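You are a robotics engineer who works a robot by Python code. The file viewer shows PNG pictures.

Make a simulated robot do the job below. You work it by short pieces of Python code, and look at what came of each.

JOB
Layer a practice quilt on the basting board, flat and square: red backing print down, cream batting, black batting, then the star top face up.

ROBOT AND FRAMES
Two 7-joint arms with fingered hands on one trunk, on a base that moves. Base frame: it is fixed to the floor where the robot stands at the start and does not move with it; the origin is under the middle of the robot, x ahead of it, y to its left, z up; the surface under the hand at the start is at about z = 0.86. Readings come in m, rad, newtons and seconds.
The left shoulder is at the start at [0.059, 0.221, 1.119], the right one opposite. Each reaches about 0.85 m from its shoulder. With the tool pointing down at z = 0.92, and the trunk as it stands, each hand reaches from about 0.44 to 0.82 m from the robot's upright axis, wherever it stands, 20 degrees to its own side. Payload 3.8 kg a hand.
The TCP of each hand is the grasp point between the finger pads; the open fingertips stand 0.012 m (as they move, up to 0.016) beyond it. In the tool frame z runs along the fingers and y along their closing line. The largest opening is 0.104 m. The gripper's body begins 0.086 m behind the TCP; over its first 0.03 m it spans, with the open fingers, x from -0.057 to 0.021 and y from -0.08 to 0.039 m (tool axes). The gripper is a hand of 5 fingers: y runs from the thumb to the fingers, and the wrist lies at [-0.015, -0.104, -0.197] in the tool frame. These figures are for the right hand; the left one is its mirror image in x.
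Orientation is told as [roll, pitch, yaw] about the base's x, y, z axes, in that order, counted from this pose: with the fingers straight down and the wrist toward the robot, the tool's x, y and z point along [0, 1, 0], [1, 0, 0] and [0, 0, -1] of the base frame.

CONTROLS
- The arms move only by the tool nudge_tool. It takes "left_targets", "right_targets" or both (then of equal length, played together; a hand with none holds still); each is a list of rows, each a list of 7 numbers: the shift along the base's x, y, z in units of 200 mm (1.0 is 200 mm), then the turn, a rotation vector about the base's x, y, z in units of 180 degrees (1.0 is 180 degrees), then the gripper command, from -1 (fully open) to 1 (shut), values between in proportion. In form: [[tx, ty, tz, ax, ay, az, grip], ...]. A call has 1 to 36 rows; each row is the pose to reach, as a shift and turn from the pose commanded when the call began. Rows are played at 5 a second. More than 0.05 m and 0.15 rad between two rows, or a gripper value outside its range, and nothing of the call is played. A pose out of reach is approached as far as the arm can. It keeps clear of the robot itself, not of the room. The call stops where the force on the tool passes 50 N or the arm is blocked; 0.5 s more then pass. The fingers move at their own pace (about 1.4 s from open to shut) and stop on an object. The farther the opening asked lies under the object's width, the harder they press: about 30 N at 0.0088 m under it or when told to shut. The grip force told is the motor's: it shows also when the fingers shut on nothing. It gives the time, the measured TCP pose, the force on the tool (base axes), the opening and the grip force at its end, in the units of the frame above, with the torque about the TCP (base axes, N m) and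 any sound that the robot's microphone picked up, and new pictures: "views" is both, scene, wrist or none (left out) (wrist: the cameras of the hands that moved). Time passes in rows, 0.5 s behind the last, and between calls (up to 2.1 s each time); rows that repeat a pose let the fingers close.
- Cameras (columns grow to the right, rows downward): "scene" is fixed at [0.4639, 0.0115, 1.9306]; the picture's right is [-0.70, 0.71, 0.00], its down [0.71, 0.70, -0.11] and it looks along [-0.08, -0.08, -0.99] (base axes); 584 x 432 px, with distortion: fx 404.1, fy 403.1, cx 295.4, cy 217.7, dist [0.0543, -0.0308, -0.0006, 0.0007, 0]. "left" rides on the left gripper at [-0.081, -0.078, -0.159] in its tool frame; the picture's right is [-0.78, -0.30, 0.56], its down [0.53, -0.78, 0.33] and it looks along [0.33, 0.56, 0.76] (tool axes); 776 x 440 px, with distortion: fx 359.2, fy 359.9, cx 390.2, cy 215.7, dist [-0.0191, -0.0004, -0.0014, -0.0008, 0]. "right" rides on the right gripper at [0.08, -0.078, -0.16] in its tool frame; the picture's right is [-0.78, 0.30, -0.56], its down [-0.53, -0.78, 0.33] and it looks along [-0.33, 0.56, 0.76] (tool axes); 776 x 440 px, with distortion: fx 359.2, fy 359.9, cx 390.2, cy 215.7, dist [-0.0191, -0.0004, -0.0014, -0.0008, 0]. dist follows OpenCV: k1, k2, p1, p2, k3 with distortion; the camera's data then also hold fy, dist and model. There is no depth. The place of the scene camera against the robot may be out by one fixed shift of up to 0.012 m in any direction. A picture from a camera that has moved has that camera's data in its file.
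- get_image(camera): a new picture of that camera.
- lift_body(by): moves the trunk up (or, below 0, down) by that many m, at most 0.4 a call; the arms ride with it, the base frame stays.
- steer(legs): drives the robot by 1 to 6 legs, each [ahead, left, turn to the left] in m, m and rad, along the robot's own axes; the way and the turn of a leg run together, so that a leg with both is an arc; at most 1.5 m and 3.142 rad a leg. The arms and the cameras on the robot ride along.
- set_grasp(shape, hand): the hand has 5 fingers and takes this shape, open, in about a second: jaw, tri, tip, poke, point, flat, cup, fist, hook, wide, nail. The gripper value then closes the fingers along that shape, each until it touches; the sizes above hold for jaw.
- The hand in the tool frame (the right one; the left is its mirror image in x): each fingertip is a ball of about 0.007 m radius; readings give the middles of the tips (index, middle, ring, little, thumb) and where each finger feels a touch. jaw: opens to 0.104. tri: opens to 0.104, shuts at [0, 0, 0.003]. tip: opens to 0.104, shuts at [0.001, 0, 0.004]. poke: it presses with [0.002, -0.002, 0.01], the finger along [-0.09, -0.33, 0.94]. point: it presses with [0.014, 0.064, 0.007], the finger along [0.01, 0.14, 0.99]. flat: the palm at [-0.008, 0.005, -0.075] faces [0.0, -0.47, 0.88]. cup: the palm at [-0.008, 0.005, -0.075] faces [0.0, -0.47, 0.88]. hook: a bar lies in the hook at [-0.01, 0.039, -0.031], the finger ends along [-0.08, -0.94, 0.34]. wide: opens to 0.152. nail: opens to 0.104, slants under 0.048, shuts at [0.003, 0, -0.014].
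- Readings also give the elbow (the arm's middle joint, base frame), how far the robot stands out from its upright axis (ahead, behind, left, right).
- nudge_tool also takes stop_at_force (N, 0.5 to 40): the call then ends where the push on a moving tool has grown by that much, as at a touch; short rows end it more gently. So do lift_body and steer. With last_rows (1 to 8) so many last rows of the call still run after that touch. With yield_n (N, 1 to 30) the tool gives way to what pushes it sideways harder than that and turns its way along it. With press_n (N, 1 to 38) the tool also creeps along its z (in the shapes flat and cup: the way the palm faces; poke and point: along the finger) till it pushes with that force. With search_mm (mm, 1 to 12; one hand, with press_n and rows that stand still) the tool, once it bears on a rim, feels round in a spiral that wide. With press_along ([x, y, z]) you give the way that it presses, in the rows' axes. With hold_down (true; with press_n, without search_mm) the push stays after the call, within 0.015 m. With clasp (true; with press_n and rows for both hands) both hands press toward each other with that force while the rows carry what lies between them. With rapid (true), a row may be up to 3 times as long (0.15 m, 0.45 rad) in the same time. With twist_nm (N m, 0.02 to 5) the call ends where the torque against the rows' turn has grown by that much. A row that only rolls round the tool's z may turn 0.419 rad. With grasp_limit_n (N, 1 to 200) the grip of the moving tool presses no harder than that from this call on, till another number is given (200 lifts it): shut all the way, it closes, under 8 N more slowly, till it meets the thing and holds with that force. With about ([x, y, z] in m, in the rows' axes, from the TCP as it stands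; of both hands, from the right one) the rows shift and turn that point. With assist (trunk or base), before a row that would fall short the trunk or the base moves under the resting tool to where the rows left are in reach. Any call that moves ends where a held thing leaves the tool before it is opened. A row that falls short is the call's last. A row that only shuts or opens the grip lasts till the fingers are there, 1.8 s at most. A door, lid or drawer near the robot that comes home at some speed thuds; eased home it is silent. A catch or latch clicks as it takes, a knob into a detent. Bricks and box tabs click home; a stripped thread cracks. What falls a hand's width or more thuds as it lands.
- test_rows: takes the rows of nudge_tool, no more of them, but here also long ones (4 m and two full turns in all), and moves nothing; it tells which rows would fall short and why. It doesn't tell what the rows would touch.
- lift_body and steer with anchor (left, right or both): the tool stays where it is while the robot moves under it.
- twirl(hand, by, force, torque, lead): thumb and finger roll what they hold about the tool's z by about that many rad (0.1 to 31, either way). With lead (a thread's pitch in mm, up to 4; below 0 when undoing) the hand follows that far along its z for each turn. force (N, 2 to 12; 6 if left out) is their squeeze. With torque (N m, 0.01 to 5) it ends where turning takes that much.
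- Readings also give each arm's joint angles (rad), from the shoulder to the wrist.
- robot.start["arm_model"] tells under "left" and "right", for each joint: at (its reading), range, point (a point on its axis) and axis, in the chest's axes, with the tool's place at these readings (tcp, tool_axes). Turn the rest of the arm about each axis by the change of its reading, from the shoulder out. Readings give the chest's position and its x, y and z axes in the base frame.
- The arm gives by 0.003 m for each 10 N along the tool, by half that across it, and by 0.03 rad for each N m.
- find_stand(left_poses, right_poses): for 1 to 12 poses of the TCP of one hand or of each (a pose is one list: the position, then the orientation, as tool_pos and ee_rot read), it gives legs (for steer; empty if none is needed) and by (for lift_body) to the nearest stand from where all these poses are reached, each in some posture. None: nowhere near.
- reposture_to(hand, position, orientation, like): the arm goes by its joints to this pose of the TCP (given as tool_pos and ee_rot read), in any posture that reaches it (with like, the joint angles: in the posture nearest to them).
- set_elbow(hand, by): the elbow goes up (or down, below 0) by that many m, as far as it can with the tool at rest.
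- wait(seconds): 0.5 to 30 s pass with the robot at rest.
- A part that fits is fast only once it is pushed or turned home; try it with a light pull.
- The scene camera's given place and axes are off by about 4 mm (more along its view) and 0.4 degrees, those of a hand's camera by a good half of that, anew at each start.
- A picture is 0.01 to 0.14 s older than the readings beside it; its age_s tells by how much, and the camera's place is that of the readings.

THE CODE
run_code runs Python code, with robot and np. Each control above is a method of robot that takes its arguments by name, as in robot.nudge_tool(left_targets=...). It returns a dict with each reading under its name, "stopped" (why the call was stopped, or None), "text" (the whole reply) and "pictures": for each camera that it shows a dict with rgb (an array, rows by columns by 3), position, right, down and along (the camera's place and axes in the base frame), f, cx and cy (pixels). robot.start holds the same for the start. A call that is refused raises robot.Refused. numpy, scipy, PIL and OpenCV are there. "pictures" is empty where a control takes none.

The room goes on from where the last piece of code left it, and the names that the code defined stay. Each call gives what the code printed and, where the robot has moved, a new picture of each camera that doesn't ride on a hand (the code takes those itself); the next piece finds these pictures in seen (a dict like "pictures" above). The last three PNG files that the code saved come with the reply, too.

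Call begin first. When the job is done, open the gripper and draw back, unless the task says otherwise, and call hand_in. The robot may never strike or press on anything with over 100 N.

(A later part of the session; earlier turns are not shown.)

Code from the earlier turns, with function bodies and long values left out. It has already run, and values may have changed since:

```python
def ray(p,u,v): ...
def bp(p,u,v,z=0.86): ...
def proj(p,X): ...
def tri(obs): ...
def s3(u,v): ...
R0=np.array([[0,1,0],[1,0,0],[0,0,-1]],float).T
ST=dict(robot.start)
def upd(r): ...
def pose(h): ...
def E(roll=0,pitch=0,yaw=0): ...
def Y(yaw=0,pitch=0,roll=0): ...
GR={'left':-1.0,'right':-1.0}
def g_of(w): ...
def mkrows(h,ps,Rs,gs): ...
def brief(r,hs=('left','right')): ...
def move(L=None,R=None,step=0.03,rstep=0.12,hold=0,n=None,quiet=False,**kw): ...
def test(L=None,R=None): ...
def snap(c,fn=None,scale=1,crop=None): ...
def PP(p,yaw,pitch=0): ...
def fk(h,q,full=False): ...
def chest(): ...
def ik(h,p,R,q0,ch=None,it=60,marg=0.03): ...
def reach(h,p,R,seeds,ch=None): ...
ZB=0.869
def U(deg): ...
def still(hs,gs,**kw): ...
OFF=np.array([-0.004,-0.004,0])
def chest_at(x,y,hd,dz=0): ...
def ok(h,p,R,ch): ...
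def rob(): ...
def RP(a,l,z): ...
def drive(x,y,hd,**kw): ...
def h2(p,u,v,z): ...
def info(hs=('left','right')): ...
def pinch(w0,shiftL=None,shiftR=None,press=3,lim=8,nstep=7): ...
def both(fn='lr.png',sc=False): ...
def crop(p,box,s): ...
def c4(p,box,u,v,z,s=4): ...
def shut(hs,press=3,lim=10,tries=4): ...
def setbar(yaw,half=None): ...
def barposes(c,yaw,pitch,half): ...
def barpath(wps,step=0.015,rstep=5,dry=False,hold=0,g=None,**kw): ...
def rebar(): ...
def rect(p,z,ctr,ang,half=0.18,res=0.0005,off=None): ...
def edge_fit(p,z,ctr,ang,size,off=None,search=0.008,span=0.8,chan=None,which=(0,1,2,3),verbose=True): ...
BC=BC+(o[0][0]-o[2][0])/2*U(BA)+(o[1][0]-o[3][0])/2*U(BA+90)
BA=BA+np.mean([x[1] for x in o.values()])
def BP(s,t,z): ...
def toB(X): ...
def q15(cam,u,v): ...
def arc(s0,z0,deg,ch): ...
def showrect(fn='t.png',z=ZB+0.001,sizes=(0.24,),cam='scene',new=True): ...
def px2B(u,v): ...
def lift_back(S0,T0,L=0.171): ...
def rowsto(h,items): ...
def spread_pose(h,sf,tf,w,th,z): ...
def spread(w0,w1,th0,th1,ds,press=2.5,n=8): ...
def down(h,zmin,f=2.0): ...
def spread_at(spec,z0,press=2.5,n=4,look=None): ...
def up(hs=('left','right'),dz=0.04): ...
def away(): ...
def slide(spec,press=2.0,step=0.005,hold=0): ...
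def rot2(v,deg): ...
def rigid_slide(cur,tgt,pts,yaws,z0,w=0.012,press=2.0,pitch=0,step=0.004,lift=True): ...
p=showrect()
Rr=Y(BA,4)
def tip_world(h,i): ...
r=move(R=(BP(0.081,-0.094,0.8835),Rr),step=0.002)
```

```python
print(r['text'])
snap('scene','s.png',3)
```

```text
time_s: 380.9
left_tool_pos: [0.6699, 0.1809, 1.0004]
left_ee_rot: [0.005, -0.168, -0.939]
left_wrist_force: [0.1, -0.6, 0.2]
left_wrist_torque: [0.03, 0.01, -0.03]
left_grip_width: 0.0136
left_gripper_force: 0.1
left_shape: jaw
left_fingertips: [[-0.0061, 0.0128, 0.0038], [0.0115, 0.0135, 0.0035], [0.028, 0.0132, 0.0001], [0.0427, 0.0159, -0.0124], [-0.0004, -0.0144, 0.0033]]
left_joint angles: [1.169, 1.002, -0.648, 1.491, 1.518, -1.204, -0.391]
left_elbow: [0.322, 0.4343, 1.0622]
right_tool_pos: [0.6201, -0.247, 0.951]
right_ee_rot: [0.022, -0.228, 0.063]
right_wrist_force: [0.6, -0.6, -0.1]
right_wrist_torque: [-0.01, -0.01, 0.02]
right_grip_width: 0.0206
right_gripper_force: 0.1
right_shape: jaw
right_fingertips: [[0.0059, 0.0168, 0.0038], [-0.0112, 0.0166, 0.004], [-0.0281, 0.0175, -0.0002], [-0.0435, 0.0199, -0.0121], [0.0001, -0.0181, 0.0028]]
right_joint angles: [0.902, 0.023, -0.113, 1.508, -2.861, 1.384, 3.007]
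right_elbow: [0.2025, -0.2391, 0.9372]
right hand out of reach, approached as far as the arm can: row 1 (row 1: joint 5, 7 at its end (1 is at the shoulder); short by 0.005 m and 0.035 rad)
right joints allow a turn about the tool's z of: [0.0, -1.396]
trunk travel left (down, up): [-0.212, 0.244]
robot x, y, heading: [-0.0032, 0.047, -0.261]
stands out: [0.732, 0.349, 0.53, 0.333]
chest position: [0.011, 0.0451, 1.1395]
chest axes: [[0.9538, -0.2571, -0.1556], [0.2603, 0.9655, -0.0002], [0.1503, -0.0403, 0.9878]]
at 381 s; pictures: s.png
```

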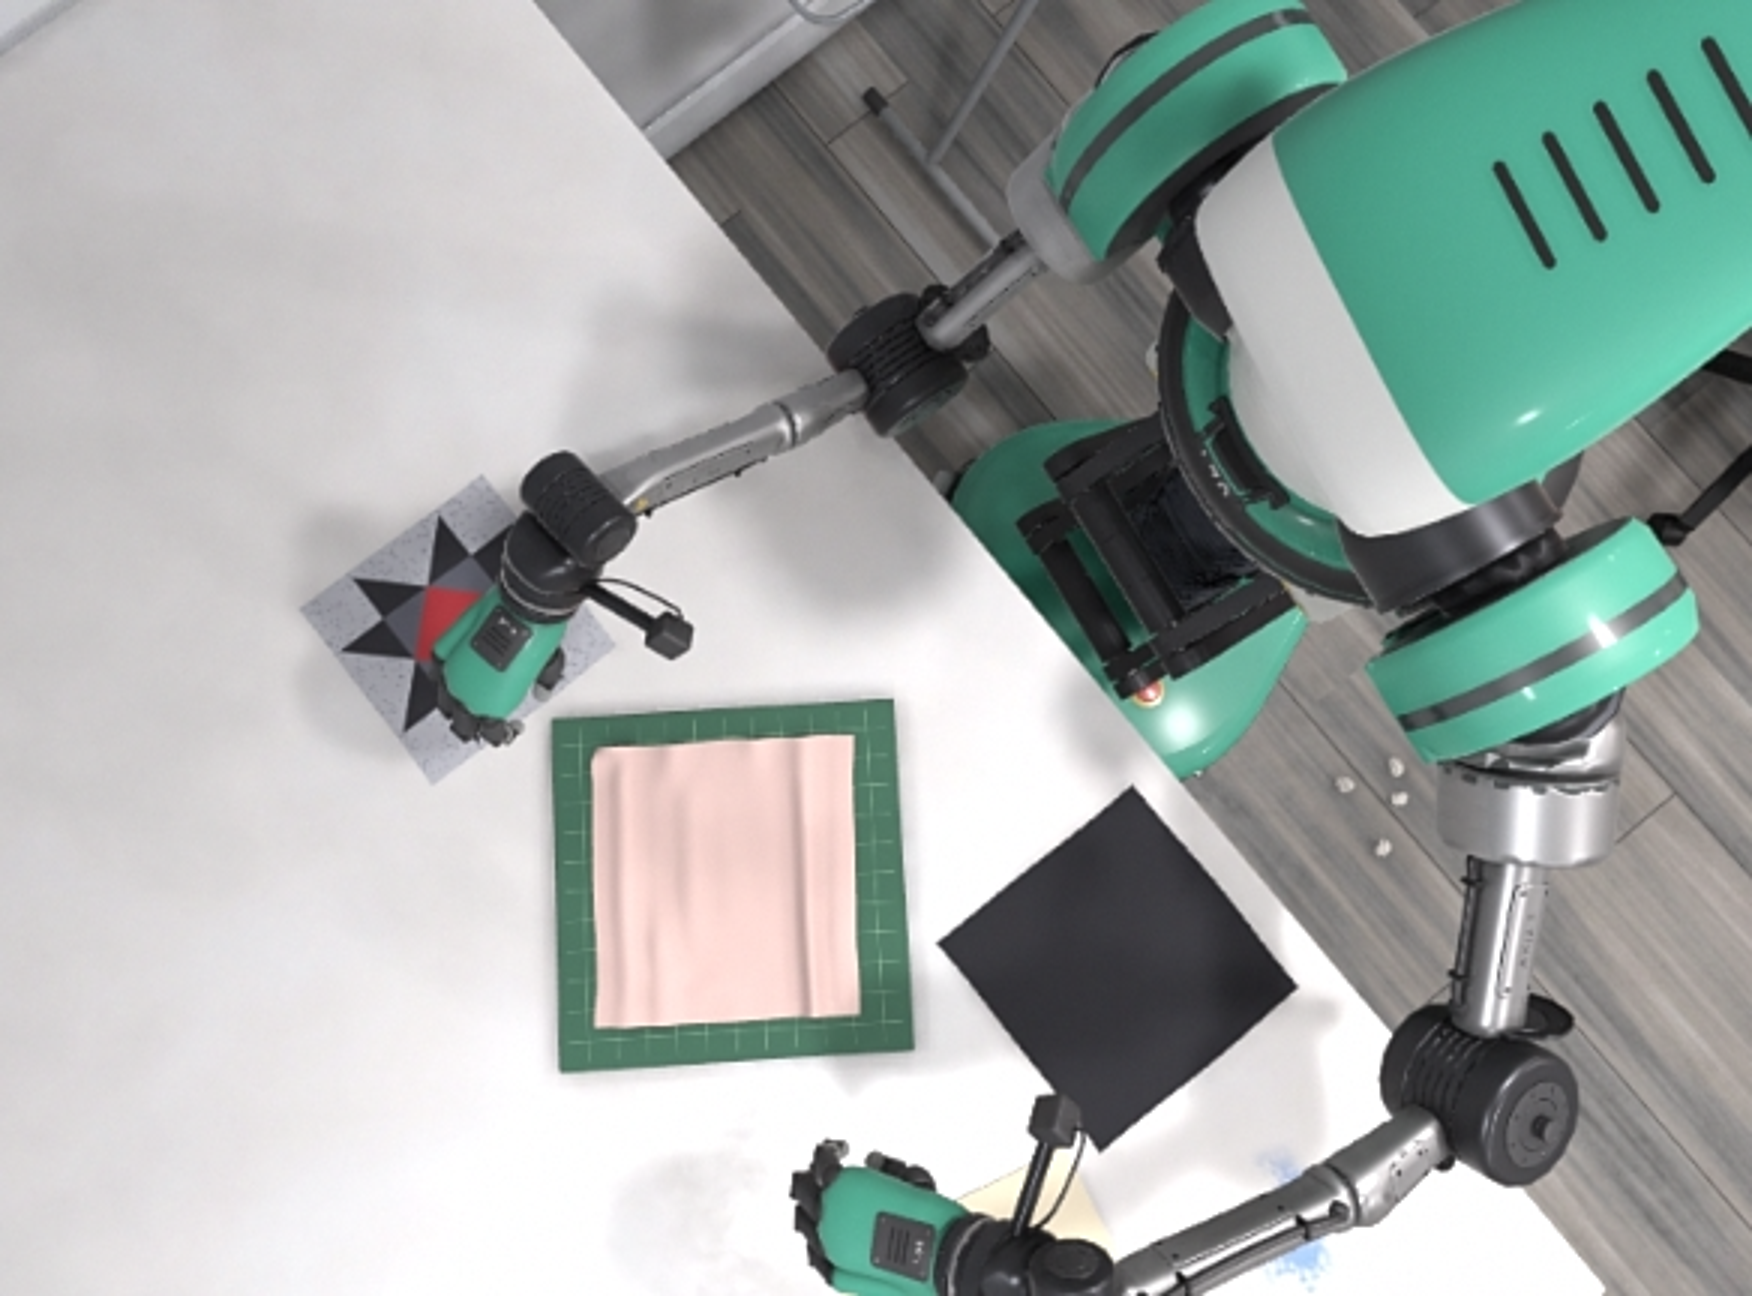

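```python
_upd0=upd
def upd(r):
    for k,v in r.items():
        if k!='pictures': ST[k]=v
    for ln in r.get('text','').split('\n'):
        if 'out of reach' in ln or 'sound' in ln.lower() or 'short' in ln: print('!!',ln)
    for h in('left','right'):
        if h+'_elbow' in r:
            if r[h+'_elbow'][2]<0.975: print('!! low elbow',h,r[h+'_elbow'])
            if r[h+'_joint angles'][5]>-0.35: print('!! wrist near flip',h,r[h+'_joint angles'])
    return r
r=upd(robot.lift_body(by=0.2)); brief(r); print(ST['right_elbow'],ST['chest position'],ST['chest axes'])
```

```text
!! wrist near flip right [0.878, 0.058, -0.169, 1.262, -2.801, 1.251, 3.007]
left p [0.6679 0.1816 1.2006] rot [  0.2  -9.5 -53.8] F [-0.4, -1.1, 0.2] w 0.0136 gf 0.0
right p [ 0.6206 -0.248   1.1512] rot [  1.3 -13.1   3.6] F [-0.6, -0.2, 0.2] w 0.0206 gf 0.0
[0.181, -0.2442, 1.1746] [-0.0301, 0.0546, 1.3403] [[0.9655, -0.2603, -0.0073], [0.2603, 0.9655, -0.0002], [0.0071, -0.0017, 1.0]]
at 384 s; pictures: scene
```

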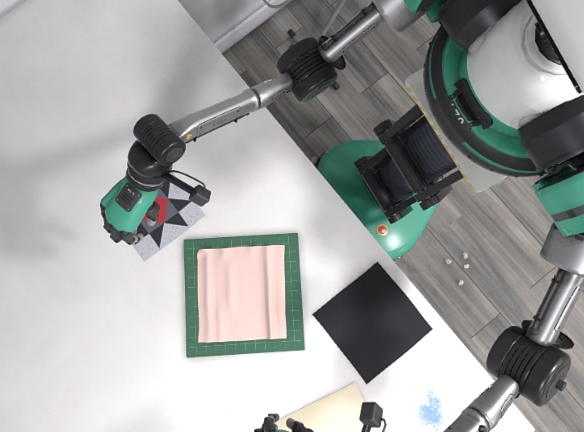

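```python
r=upd(robot.reposture_to(hand='right',position=[0.48,-0.18,1.2],orientation=[0,-0.1,-0.3],like=[1.35,0.95,-0.9,1.85,1.15,-1.35,0.5])); brief(r)
print(ST['right_joint angles'],ST['right_elbow'])
if ST['right_joint angles'][5]<-0.6:
    r=upd(robot.lift_body(by=-0.2)); brief(r); print(ST['right_elbow'],ST['left_elbow'],ST['chest position'])
```

```text
left p [0.6688 0.1811 1.2012] rot [  0.3  -9.6 -53.8] F [0.2, 0.0, -0.7] w 0.0136 gf 0.0
right p [ 0.4785 -0.1798  1.2011] rot [  0.1  -6.  -17.2] F [-0.5, -0.3, -0.9] w 0.0206 gf 0.0
[1.279, 0.665, -1.112, 1.908, 0.742, -1.574, 1.084] [0.1385, -0.3821, 1.2839]
left p [0.6671 0.182  1.0039] rot [  0.3  -9.7 -53.8] F [-0.3, 0.0, -0.9] w 0.0136 gf 0.0
right p [ 0.4783 -0.1802  1.0009] rot [  0.   -5.5 -17.2] F [0.2, -1.1, 0.0] w 0.0206 gf 0.1
[0.1797, -0.3531, 0.9937] [0.3326, 0.386, 1.0064] [0.0096, 0.0437, 1.1385]
at 392 s; pictures: scene
```

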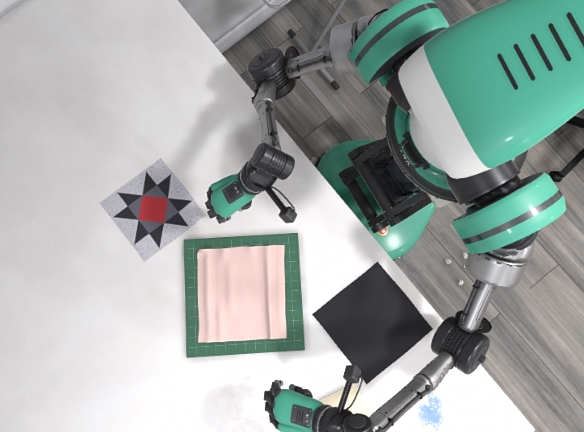

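```python
for h in('left','right'):
    r=upd(robot.set_elbow(hand=h,by=0.11)); print(h,ST[h+'_elbow'],ST[h+'_joint angles'])
Rr=Y(BA,4)
r=move(R=(BP(0.085,-0.098,0.94),Rr))
r=move(R=(BP(0.085,-0.098,0.91),Rr),step=0.01)
print(toB(tip_world('right',0)),toB(tip_world('right',1)),ST['right_elbow'])
r=move(R=(BP(0.086,-0.099,0.897),Rr),step=0.005,quiet=True)
snap('right','a.png',3,crop=(250,130,550,380))
```

```text
left [0.3174, 0.4528, 1.1095] [1.499, 1.131, -1.138, 1.489, 1.745, -1.023, -0.405]
right [0.1692, -0.411, 1.0999] [1.524, 0.747, -1.196, 2.065, 0.834, -1.614, 1.204]
right p [ 0.6072 -0.1642  0.9387] rot [ -0.3   4.  -41.7] F [-0.5, -0.2, -0.8] w 0.0206 gf 0.1
right p [ 0.6061 -0.1648  0.9114] rot [  0.4   3.7 -41.7] F [0.6, 0.4, 0.5] w 0.0206 gf 0.1
[ 0.1006 -0.0929  0.9066] [ 0.1004 -0.11    0.9063] [0.2555, -0.2975, 1.0783]
at 398 s; pictures: scene, a.png
```

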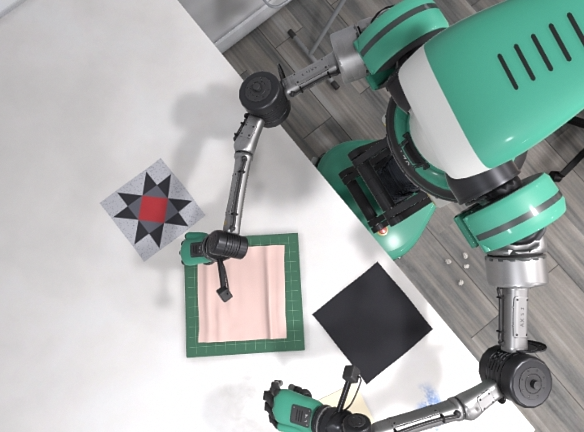

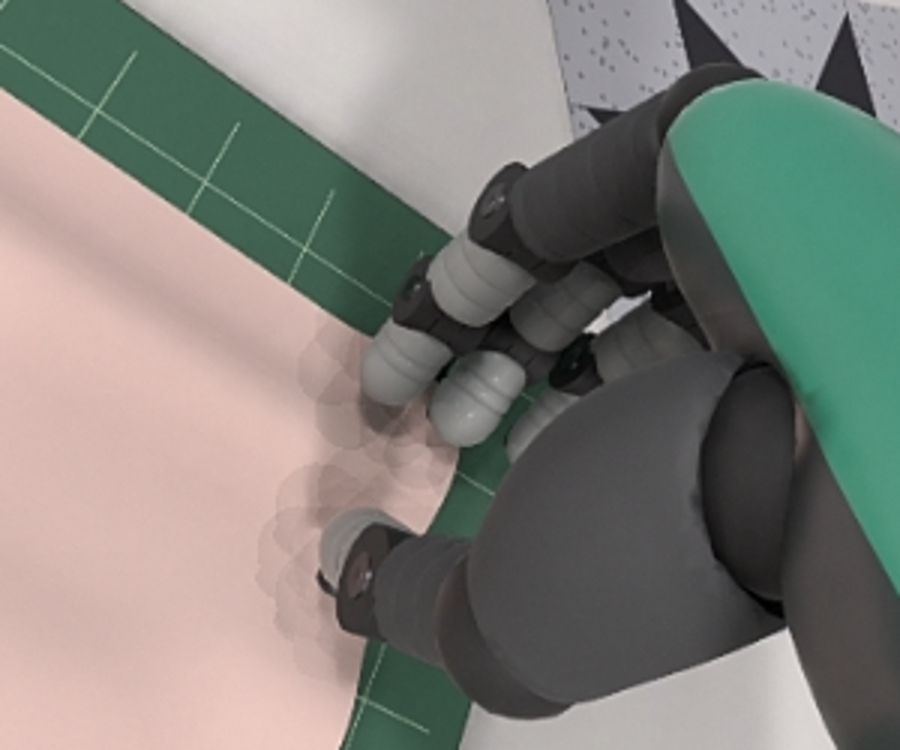

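```python
r=move(R=(BP(0.086,-0.099,0.892),Rr),step=0.002,quiet=True)
r=move(R=(BP(0.080,-0.094,0.8845),Rr),step=0.0015)
down('right',0.877,2.5)
snap('right','b.png',3,crop=(250,130,550,380))
up(['right'],0.04)
away(); snap('right','r.png',2); p=showrect()
```

```text
right p [ 0.6075 -0.159   0.8843] rot [ -0.2   4.  -41.7] F [-1.0, -0.3, 1.3] w 0.0206 gf 0.1
STOPPED: stopped in row 3 (right hand): the force on the tool changed by as much as was asked; the commanded pose now lies on the row's line, as far along as the tool got
right p [ 0.608  -0.1593  0.8839] rot [ -0.2   4.  -41.7] F [0.7, -0.4, 0.7] w 0.0213 gf 0.0
at 406 s; pictures: scene, b.png, r.png, t.png
```

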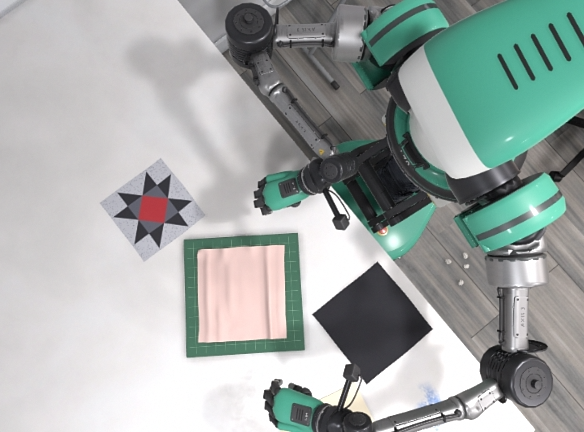

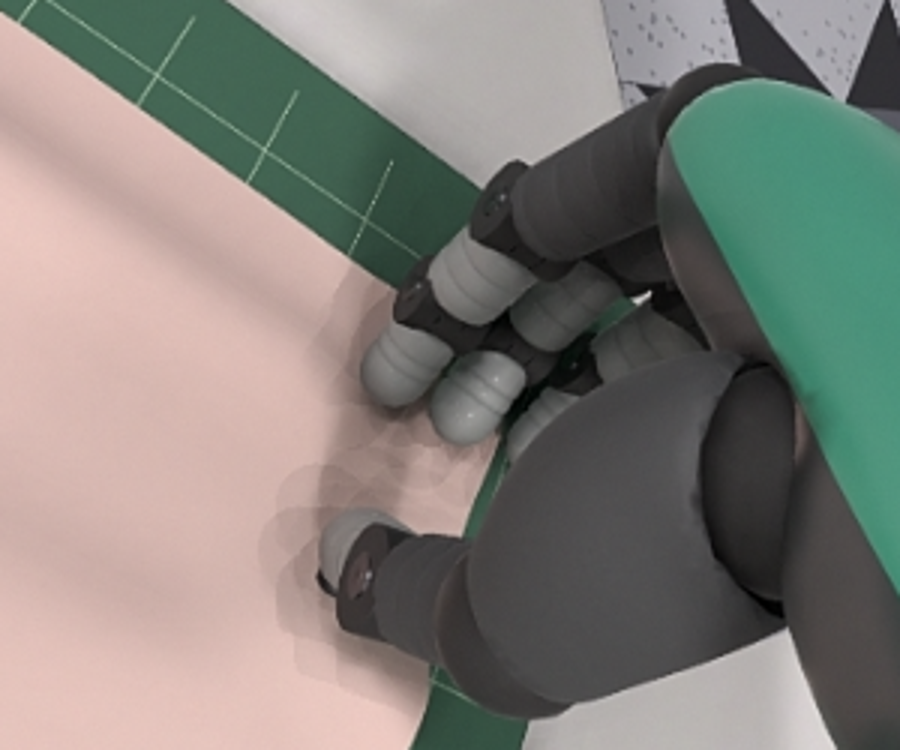

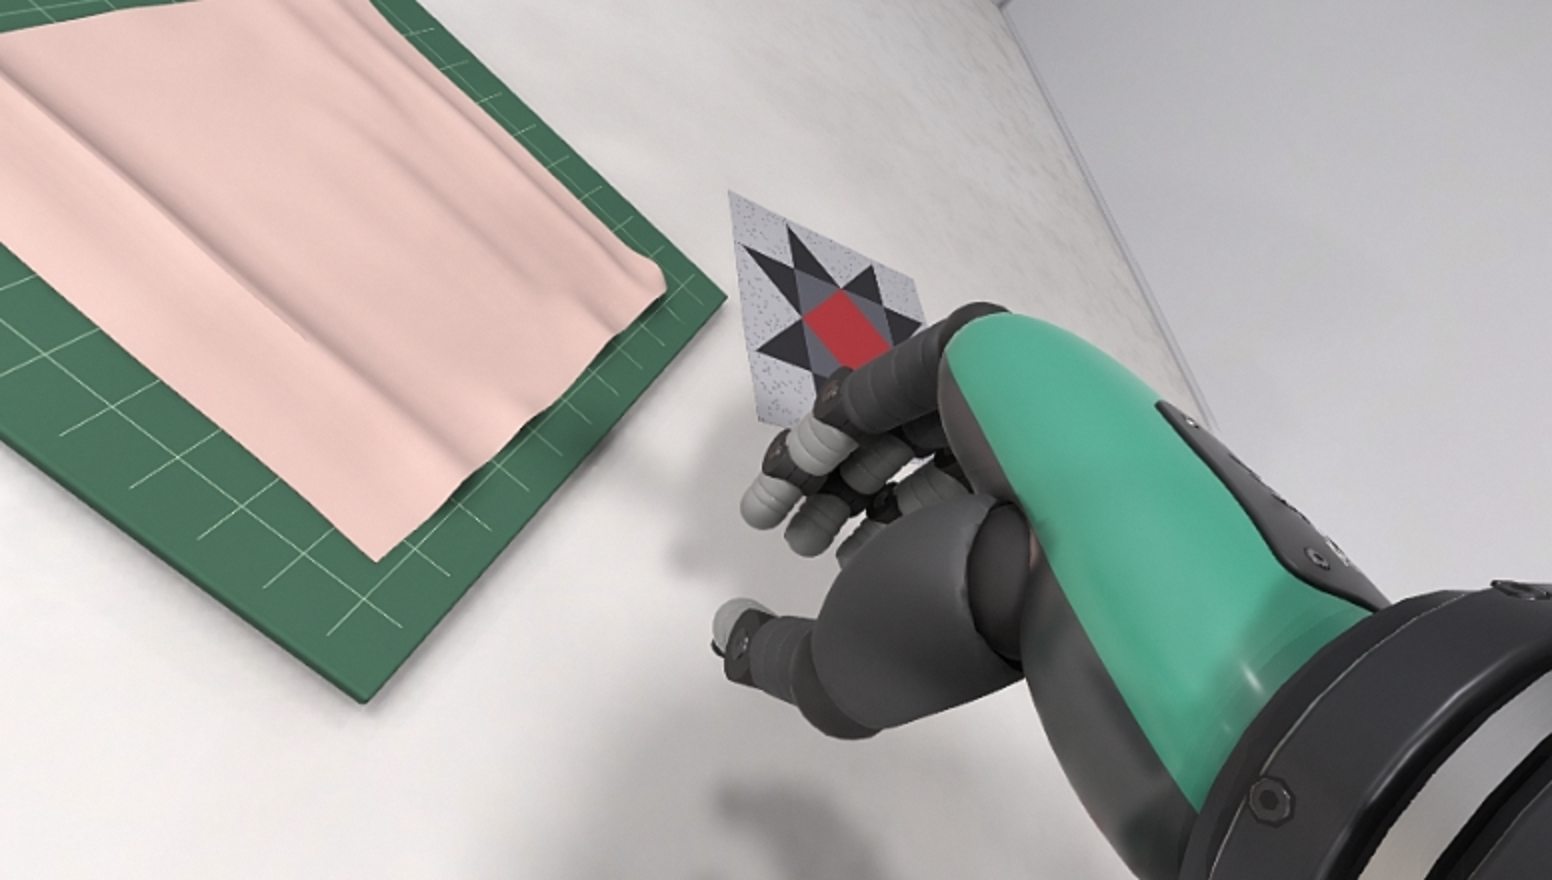

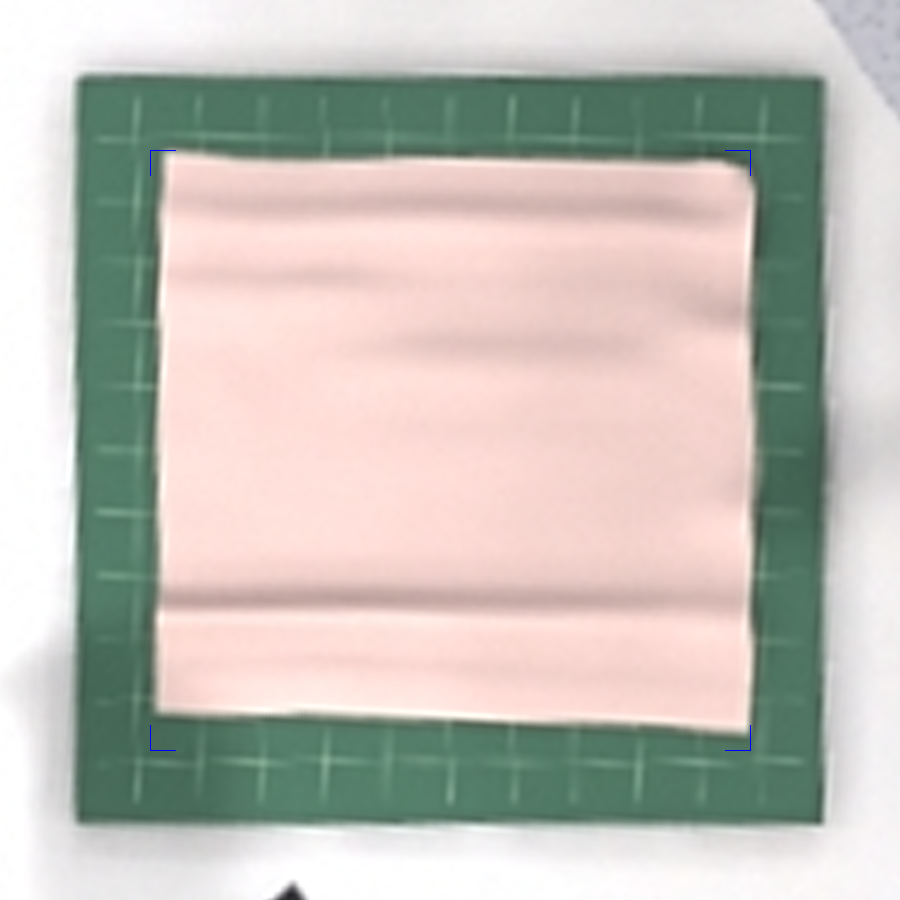

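```python
_down0=down
def down(h,zmin,f=2.0):
    p,R=pose(h); p0,r0=pose(h)
    n=max(2,int(np.ceil((p[2]-zmin)/0.0015)))
    rows=[[0,0,(zmin-p[2])*(i+1)/n/0.2,0,0,0,GR[h]] for i in range(min(n,36))]
    r=upd(robot.nudge_tool(**{h+'_targets':rows},stop_at_force=f))
    print('down',h,'z %.4f'%ST[h+'_tool_pos'][2],'touch' if r['stopped'] else 'NO TOUCH',ST[h+'_wrist_force'])
    return r
spread_at({'left':(0.002,0.088,0.082,8,0.104,-0.011,0.0),'right':(-0.004,-0.096,0.084,8,0.104,-0.009,0.0)},0.882,press=3,n=2)
up(); 
away(); p=showrect('a.png'); o=edge_fit(p,ZB+.001,BC,BA,0.24,off=OFF,search=0.014)
```

```text
down left z 0.8834 touch [-0.3, 0.2, 2.3]
down right z 0.8819 touch [-0.3, -0.4, 0.9]
left p [0.6279 0.073  0.881 ] rot [ -0.2  -0.4 -50. ] F [0.2, -0.6, 3.3] w 0.1037 gf 0.0
right p [ 0.4948 -0.0717  0.8796] rot [ -0.2   0.1 -33.7] F [0.9, -0.4, 2.5] w 0.1011 gf 0.1
far dist 0.1199 tilt 0.55 sd 0.0009 n 41
left dist 0.1166 tilt 0.21 sd 0.0004 n 39
near dist 0.1070 tilt -0.11 sd 0.0003 n 41
right dist 0.1204 tilt 0.63 sd 0.0005 n 39
 centre s 0.0064 t -0.0019  size 0.2269 x 0.2370  angle 0.32
at 416 s; pictures: scene, a.png
```

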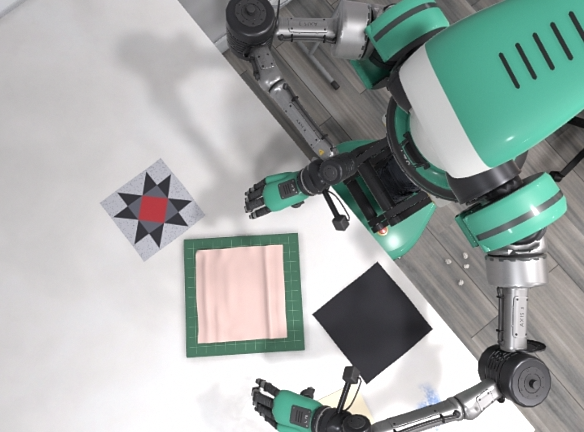

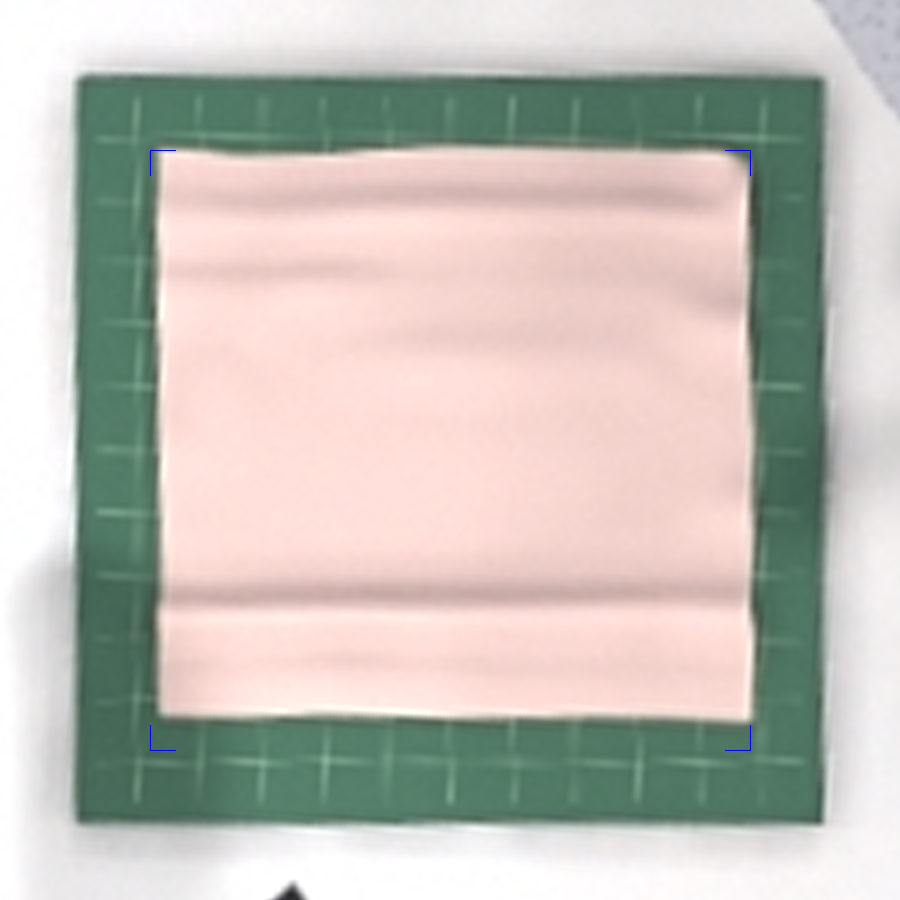

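```python
for h in('left','right'):
    r=upd(robot.set_grasp(shape='flat',hand=h)); print(ST[h+'_fingertips'],ST[h+'_grip_width']); GR[h]=-1
print(r['text'])
both('a.png',True)
```

```text
[[-0.0106, 0.0907, -0.018], [0.0097, 0.1018, -0.0153], [0.0319, 0.0905, -0.0175], [0.054, 0.0729, -0.032], [-0.0493, 0.0523, -0.0457]] 0.0
[[0.0116, 0.0952, -0.0224], [-0.0109, 0.0989, -0.0137], [-0.0319, 0.0918, -0.0187], [-0.0531, 0.0718, -0.0306], [0.0467, 0.0529, -0.0453]] 0.0
time_s: 420.3
left_tool_pos: [0.6699, 0.1818, 0.9993]
left_ee_rot: [0.0, -0.173, -0.939]
left_wrist_force: [-0.3, -0.3, 0.1]
left_wrist_torque: [0.03, -0.01, 0.0]
left_grip_width: 0.0
left_gripper_force: 0.1
left_shape: flat
left_fingertips: [[-0.0114, 0.0944, -0.0211], [0.0107, 0.1061, -0.019], [0.032, 0.0981, -0.0241], [0.0548, 0.0731, -0.0328], [-0.041, 0.0568, -0.0464]]
left_joint angles: [1.47, 1.121, -1.11, 1.477, 1.744, -1.023, -0.415]
left_elbow: [0.3193, 0.454, 1.1075]
right_tool_pos: [0.4041, -0.1169, 0.9989]
right_ee_rot: [0.002, -0.175, -0.514]
right_wrist_force: [-0.2, 0.4, -0.4]
right_wrist_torque: [0.04, -0.02, 0.0]
right_grip_width: 0.0
right_gripper_force: 0.0
right_shape: flat
right_fingertips: [[0.0116, 0.0952, -0.0224], [-0.0109, 0.0989, -0.0137], [-0.0319, 0.0918, -0.0187], [-0.0531, 0.0718, -0.0306], [0.0467, 0.0529, -0.0453]]
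right_joint angles: [1.88, 0.607, -1.564, 2.297, 0.946, -1.829, 1.84]
right_elbow: [0.2008, -0.3816, 1.1732]
trunk travel left (down, up): [-0.213, 0.244]
robot x, y, heading: [-0.0032, 0.047, -0.261]
stands out: [0.72, 0.349, 0.54, 0.416]
chest position: [0.011, 0.0441, 1.1406]
chest axes: [[0.954, -0.2572, -0.1541], [0.2603, 0.9655, -0.0001], [0.1488, -0.04, 0.9881]]
at 420 s; pictures: scene, a.png, s.png
```

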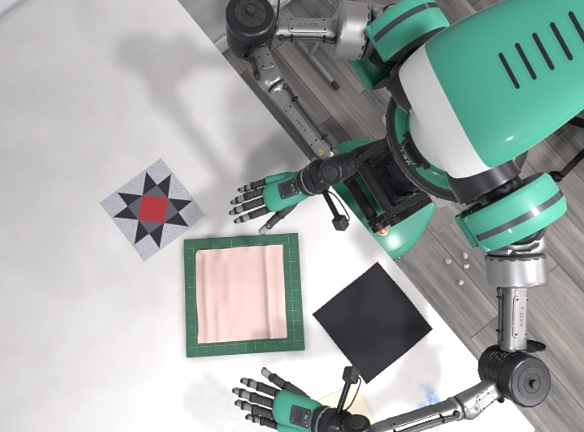

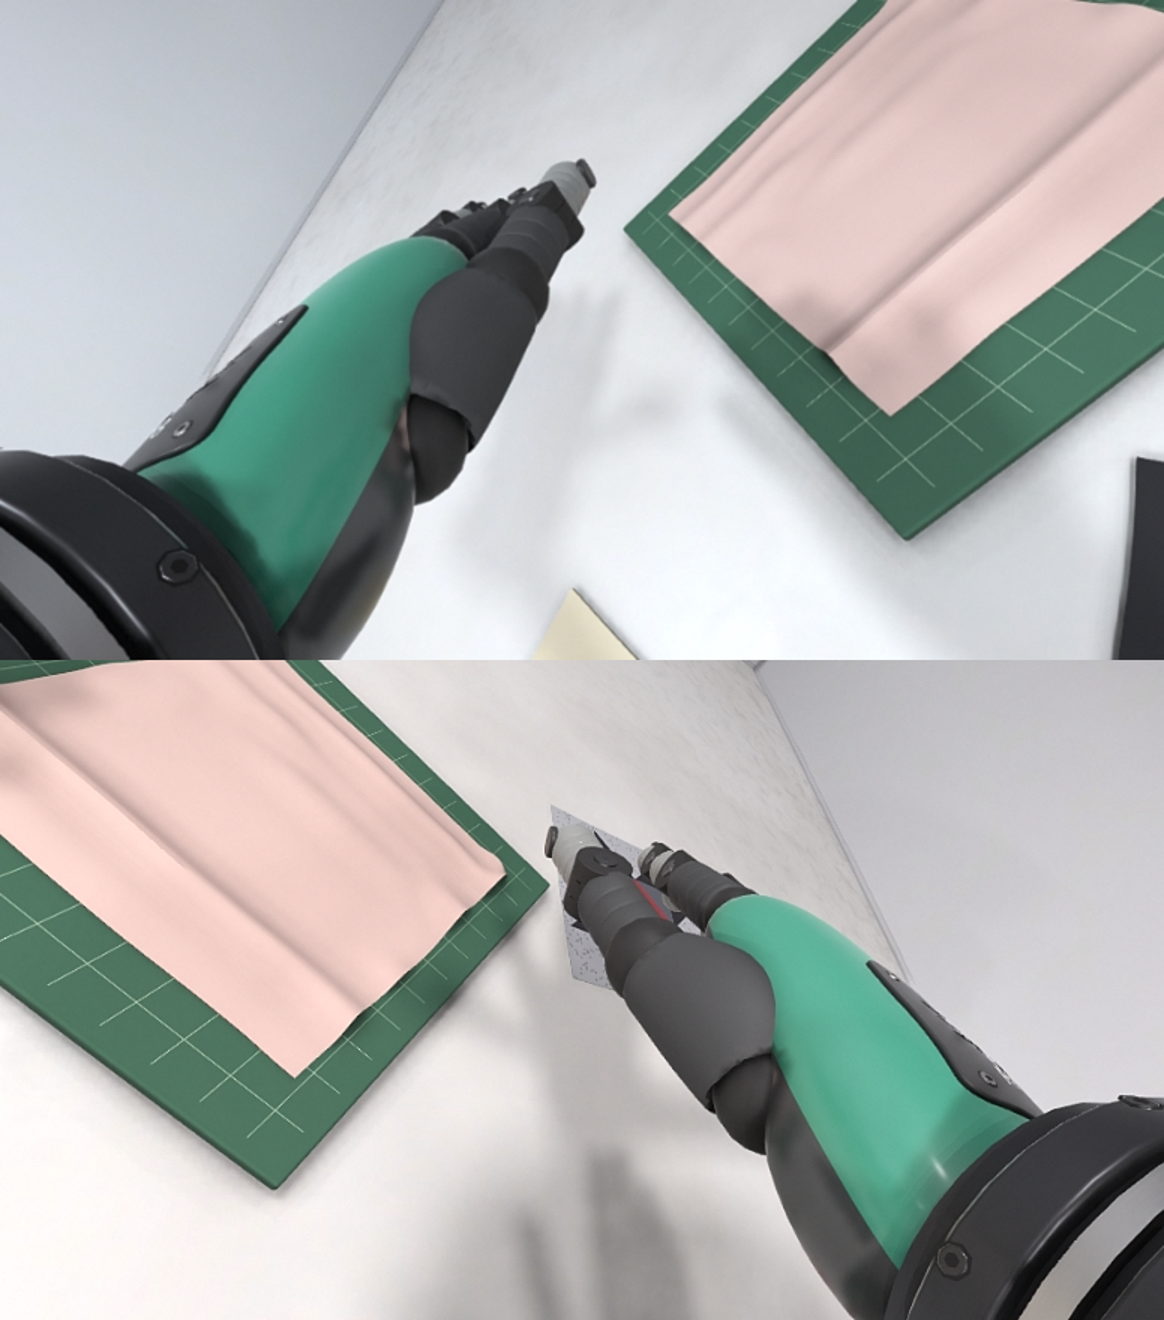

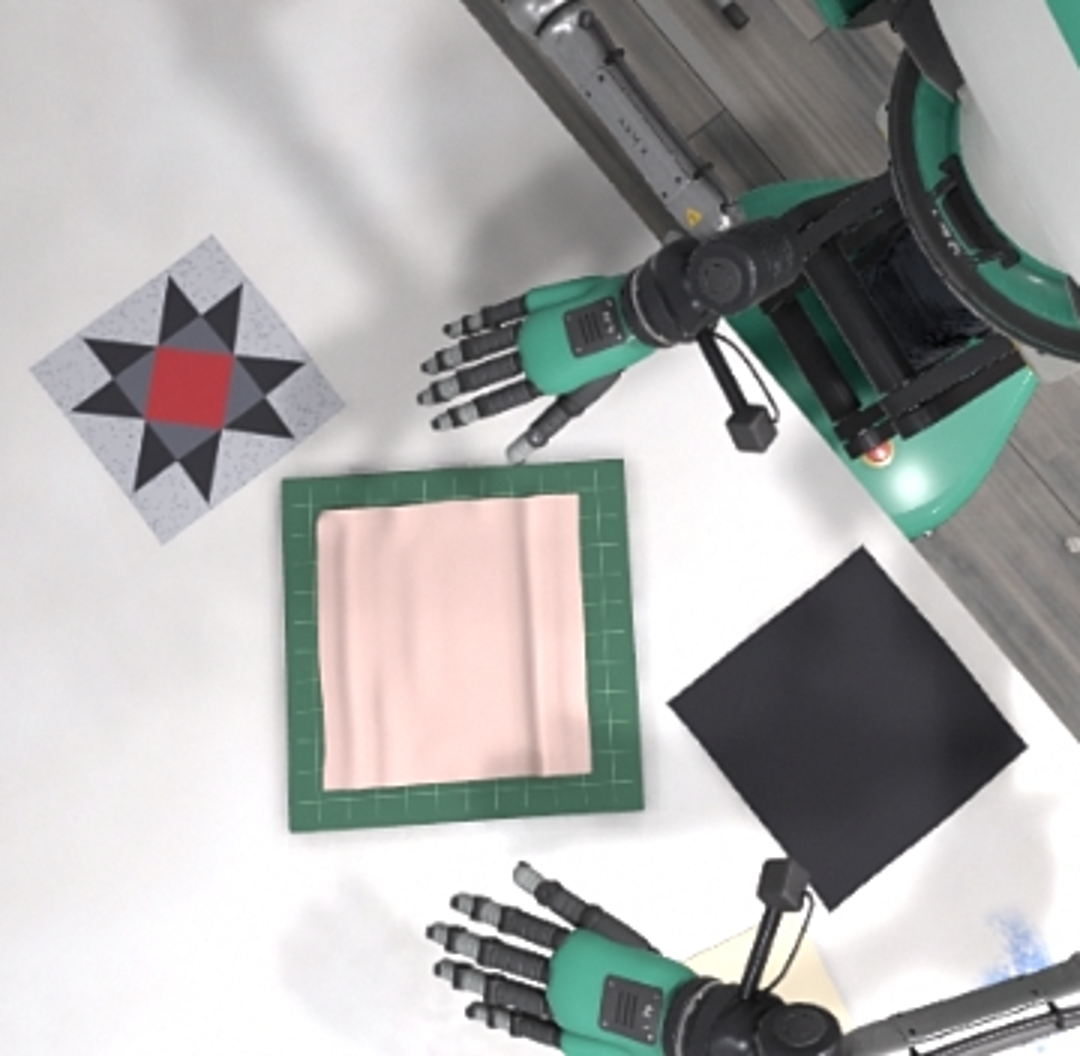

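```python
for h in('left','right'):
    r=upd(robot.set_grasp(shape='jaw',hand=h)); GR[h]=-1
move(L=(None,None,g_of(0.012)),R=(None,None,g_of(0.012)),hold=1,quiet=True)
KK={'left':'L','right':'R'}
def fpose(h,s,t,zs,yaw,pitch=8,roll=5,tip=1):
    """pose that puts the lowest point of fingertip `tip` at (s,t,zs)"""
    sg=1 if h=='left' else -1
    R=Y(BA+yaw)*Y(0,pitch)*Y(0,0,-sg*roll)
    off=R.as_matrix()@R0@np.array(ST[h+'_fingertips'][tip])
    return (BP(s,t,zs+0.0085)-off,R)
def pat(spec,zs,f=3.0,hov=0.016):
    """spec hand->(s,t,yaw)"""
    move(**{KK[h]:fpose(h,v[0],v[1],zs+hov,v[2]) for h,v in spec.items()},step=0.03,quiet=True)
    move(**{KK[h]:fpose(h,v[0],v[1],zs+0.002,v[2]) for h,v in spec.items()},step=0.004,quiet=True)
    r=upd(robot.nudge_tool(**{h+'_targets':[[0]*6+[GR[h]]]*5 for h in spec},press_n=f,press_along=[0,0,-1]))
    print([(h,np.round(toB(tip_world(h,1))-[0,0,0.0085],4).tolist(),ST[h+'_wrist_force'][2]) for h in spec],r['stopped'])
    move(**{KK[h]:fpose(h,v[0],v[1],zs+hov,v[2]) for h,v in spec.items()},step=0.008,quiet=True)
move(L=fpose('left',-0.063,0.098,0.92,-12),R=fpose('right',-0.064,-0.1,0.92,12),quiet=True)
print([toB(tip_world('left',i)) for i in range(5)],[toB(tip_world('right',i)) for i in range(5)])
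pat({'left':(-0.063,0.098,-8),'right':(-0.064,-0.102,8)},ZB+0.001)
both('a.png')
pat({'left':(-0.063,0.055,-10),'right':(-0.064,-0.135,12)},ZB+0.001) if False else None
p=showrect()
```

```text
[array([-0.0634,  0.0801,  0.9294]), array([-0.061 ,  0.0967,  0.9278]), array([-0.0564,  0.1133,  0.9304]), array([-0.0484,  0.1282,  0.9405]), array([-0.0895,  0.0915,  0.9333])] [array([-0.0671, -0.0842,  0.9319]), array([-0.0638, -0.1002,  0.9297]), array([-0.0599, -0.1177,  0.9327]), array([-0.0529, -0.1318,  0.9427]), array([-0.0917, -0.0955,  0.9356])]
[('left', [-0.0651, 0.0987, 0.8698], 3.6), ('right', [-0.0656, -0.1034, 0.8699], 3.7)] None
at 431 s; pictures: scene, a.png, t.png
```

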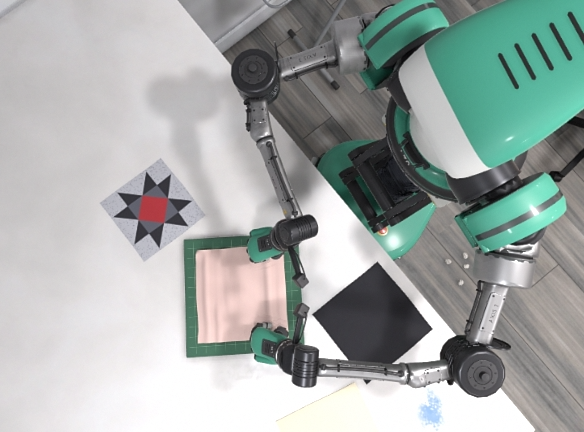

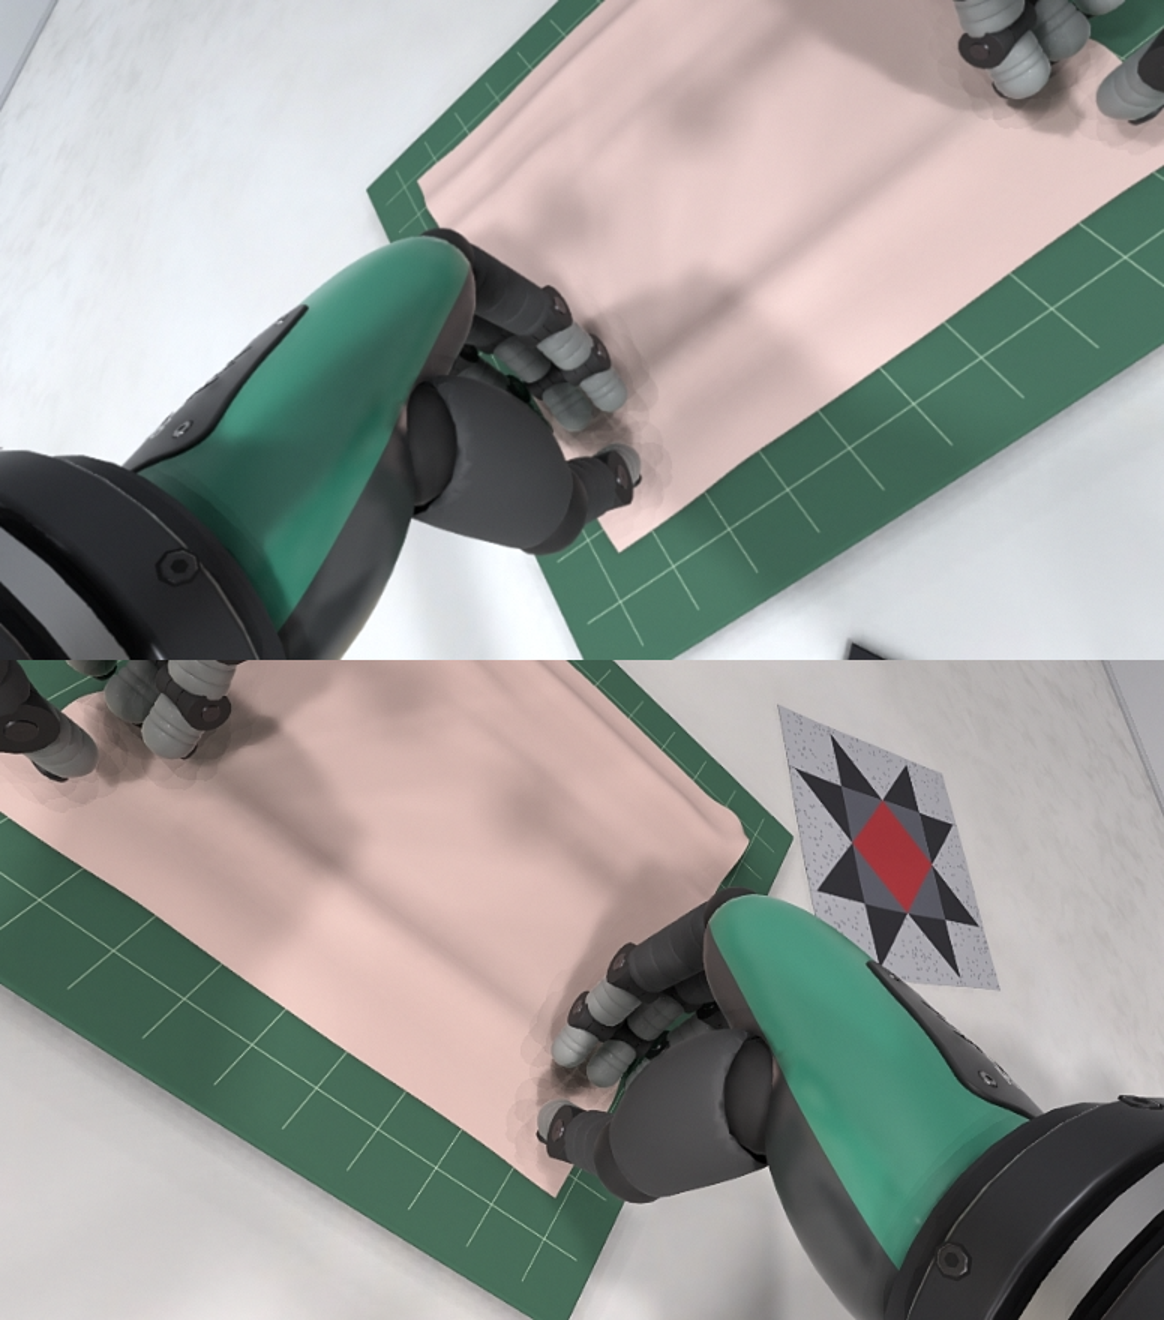

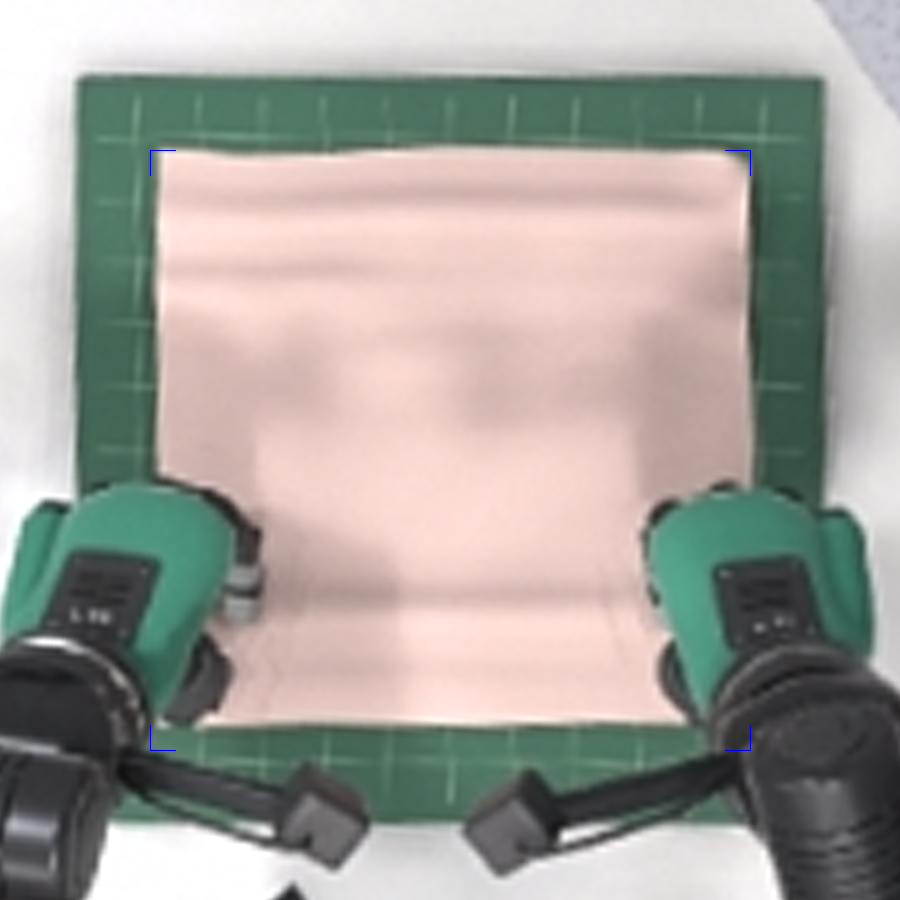

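```python
zs=ZB+0.001
def park(h):
    sg=1 if h=='left' else -1
    p,R=pose(h)
    if p[2]<0.93: move(**{KK[h]:([p[0],p[1],0.94],None)},quiet=True)
    move(**{KK[h]:(BP(-0.06,sg*0.22,0.98),Y(BA-sg*12,-8))},quiet=True)
pat({'left':(0.094,0.100,-8),'right':(0.095,-0.088,8)},zs)
pat({'left':(0.068,0.100,-8),'right':(0.055,-0.108,8)},zs)
park('right')
for s,t in[(0.068,0.055),(0.094,0.055),(0.096,0.012),(-0.065,0.055),(-0.065,0.012)]:
    pat({'left':(s,t,-8)},zs)
park('left')
move(R=fpose('right',-0.065,-0.06,0.92,8),quiet=True)
for s,t in[(-0.065,-0.065),(-0.065,-0.028),(0.04,-0.015),(0.04,-0.055),(0.096,-0.04)]:
    pat({'right':(s,t,8)},zs)
park('right')
p=showrect(); o=edge_fit(p,ZB+.001,BC,BA,0.24,off=OFF,search=0.014); both('a.png')
```

```text
!! left hand out of reach, approached as far as the arm can: row 6 (row 6: the arm is stretched; short by 0.005 m and 0.0 rad)
!! left hand out of reach, approached as far as the arm can: row 2 (row 2: the arm is stretched; short by 0.003 m and 0.0 rad)
[('left', [0.0877, 0.1002, 0.8741], -0.6), ('right', [0.0957, -0.0882, 0.8718], -0.4)] None
!! left hand out of reach, approached as far as the arm can: row 1 (row 1: the arm is stretched; short by 0.005 m and 0.0 rad)
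[('left', [0.068, 0.0994, 0.8692], 2.6), ('right', [0.0537, -0.1085, 0.8684], 2.1)] None
[('left', [0.0686, 0.0553, 0.871], 2.2)] None
[('left', [0.0934, 0.0551, 0.8695], 2.9)] None
[('left', [0.0977, 0.0118, 0.8693], 3.2)] None
[('left', [-0.0635, 0.0561, 0.869], 3.5)] None
[('left', [-0.0643, 0.0113, 0.869], 3.3)] None
[('right', [-0.0658, -0.0645, 0.8701], 2.0)] None
[('right', [-0.0658, -0.029, 0.8698], 3.7)] None
[('right', [0.0412, -0.0148, 0.8701], 3.8)] None
[('right', [0.0389, -0.0551, 0.8705], 2.4)] None
[('right', [0.0945, -0.0408, 0.8693], 3.4)] None
far dist 0.1199 tilt 0.94 sd 0.0012 n 41
left dist 0.1175 tilt 0.54 sd 0.0005 n 39
near dist 0.1113 tilt 0.43 sd 0.0006 n 41
right dist 0.1200 tilt 0.91 sd 0.0005 n 37
 centre s 0.0043 t -0.0012  size 0.2312 x 0.2376  angle 0.71
at 494 s; pictures: scene, t.png, a.png
```

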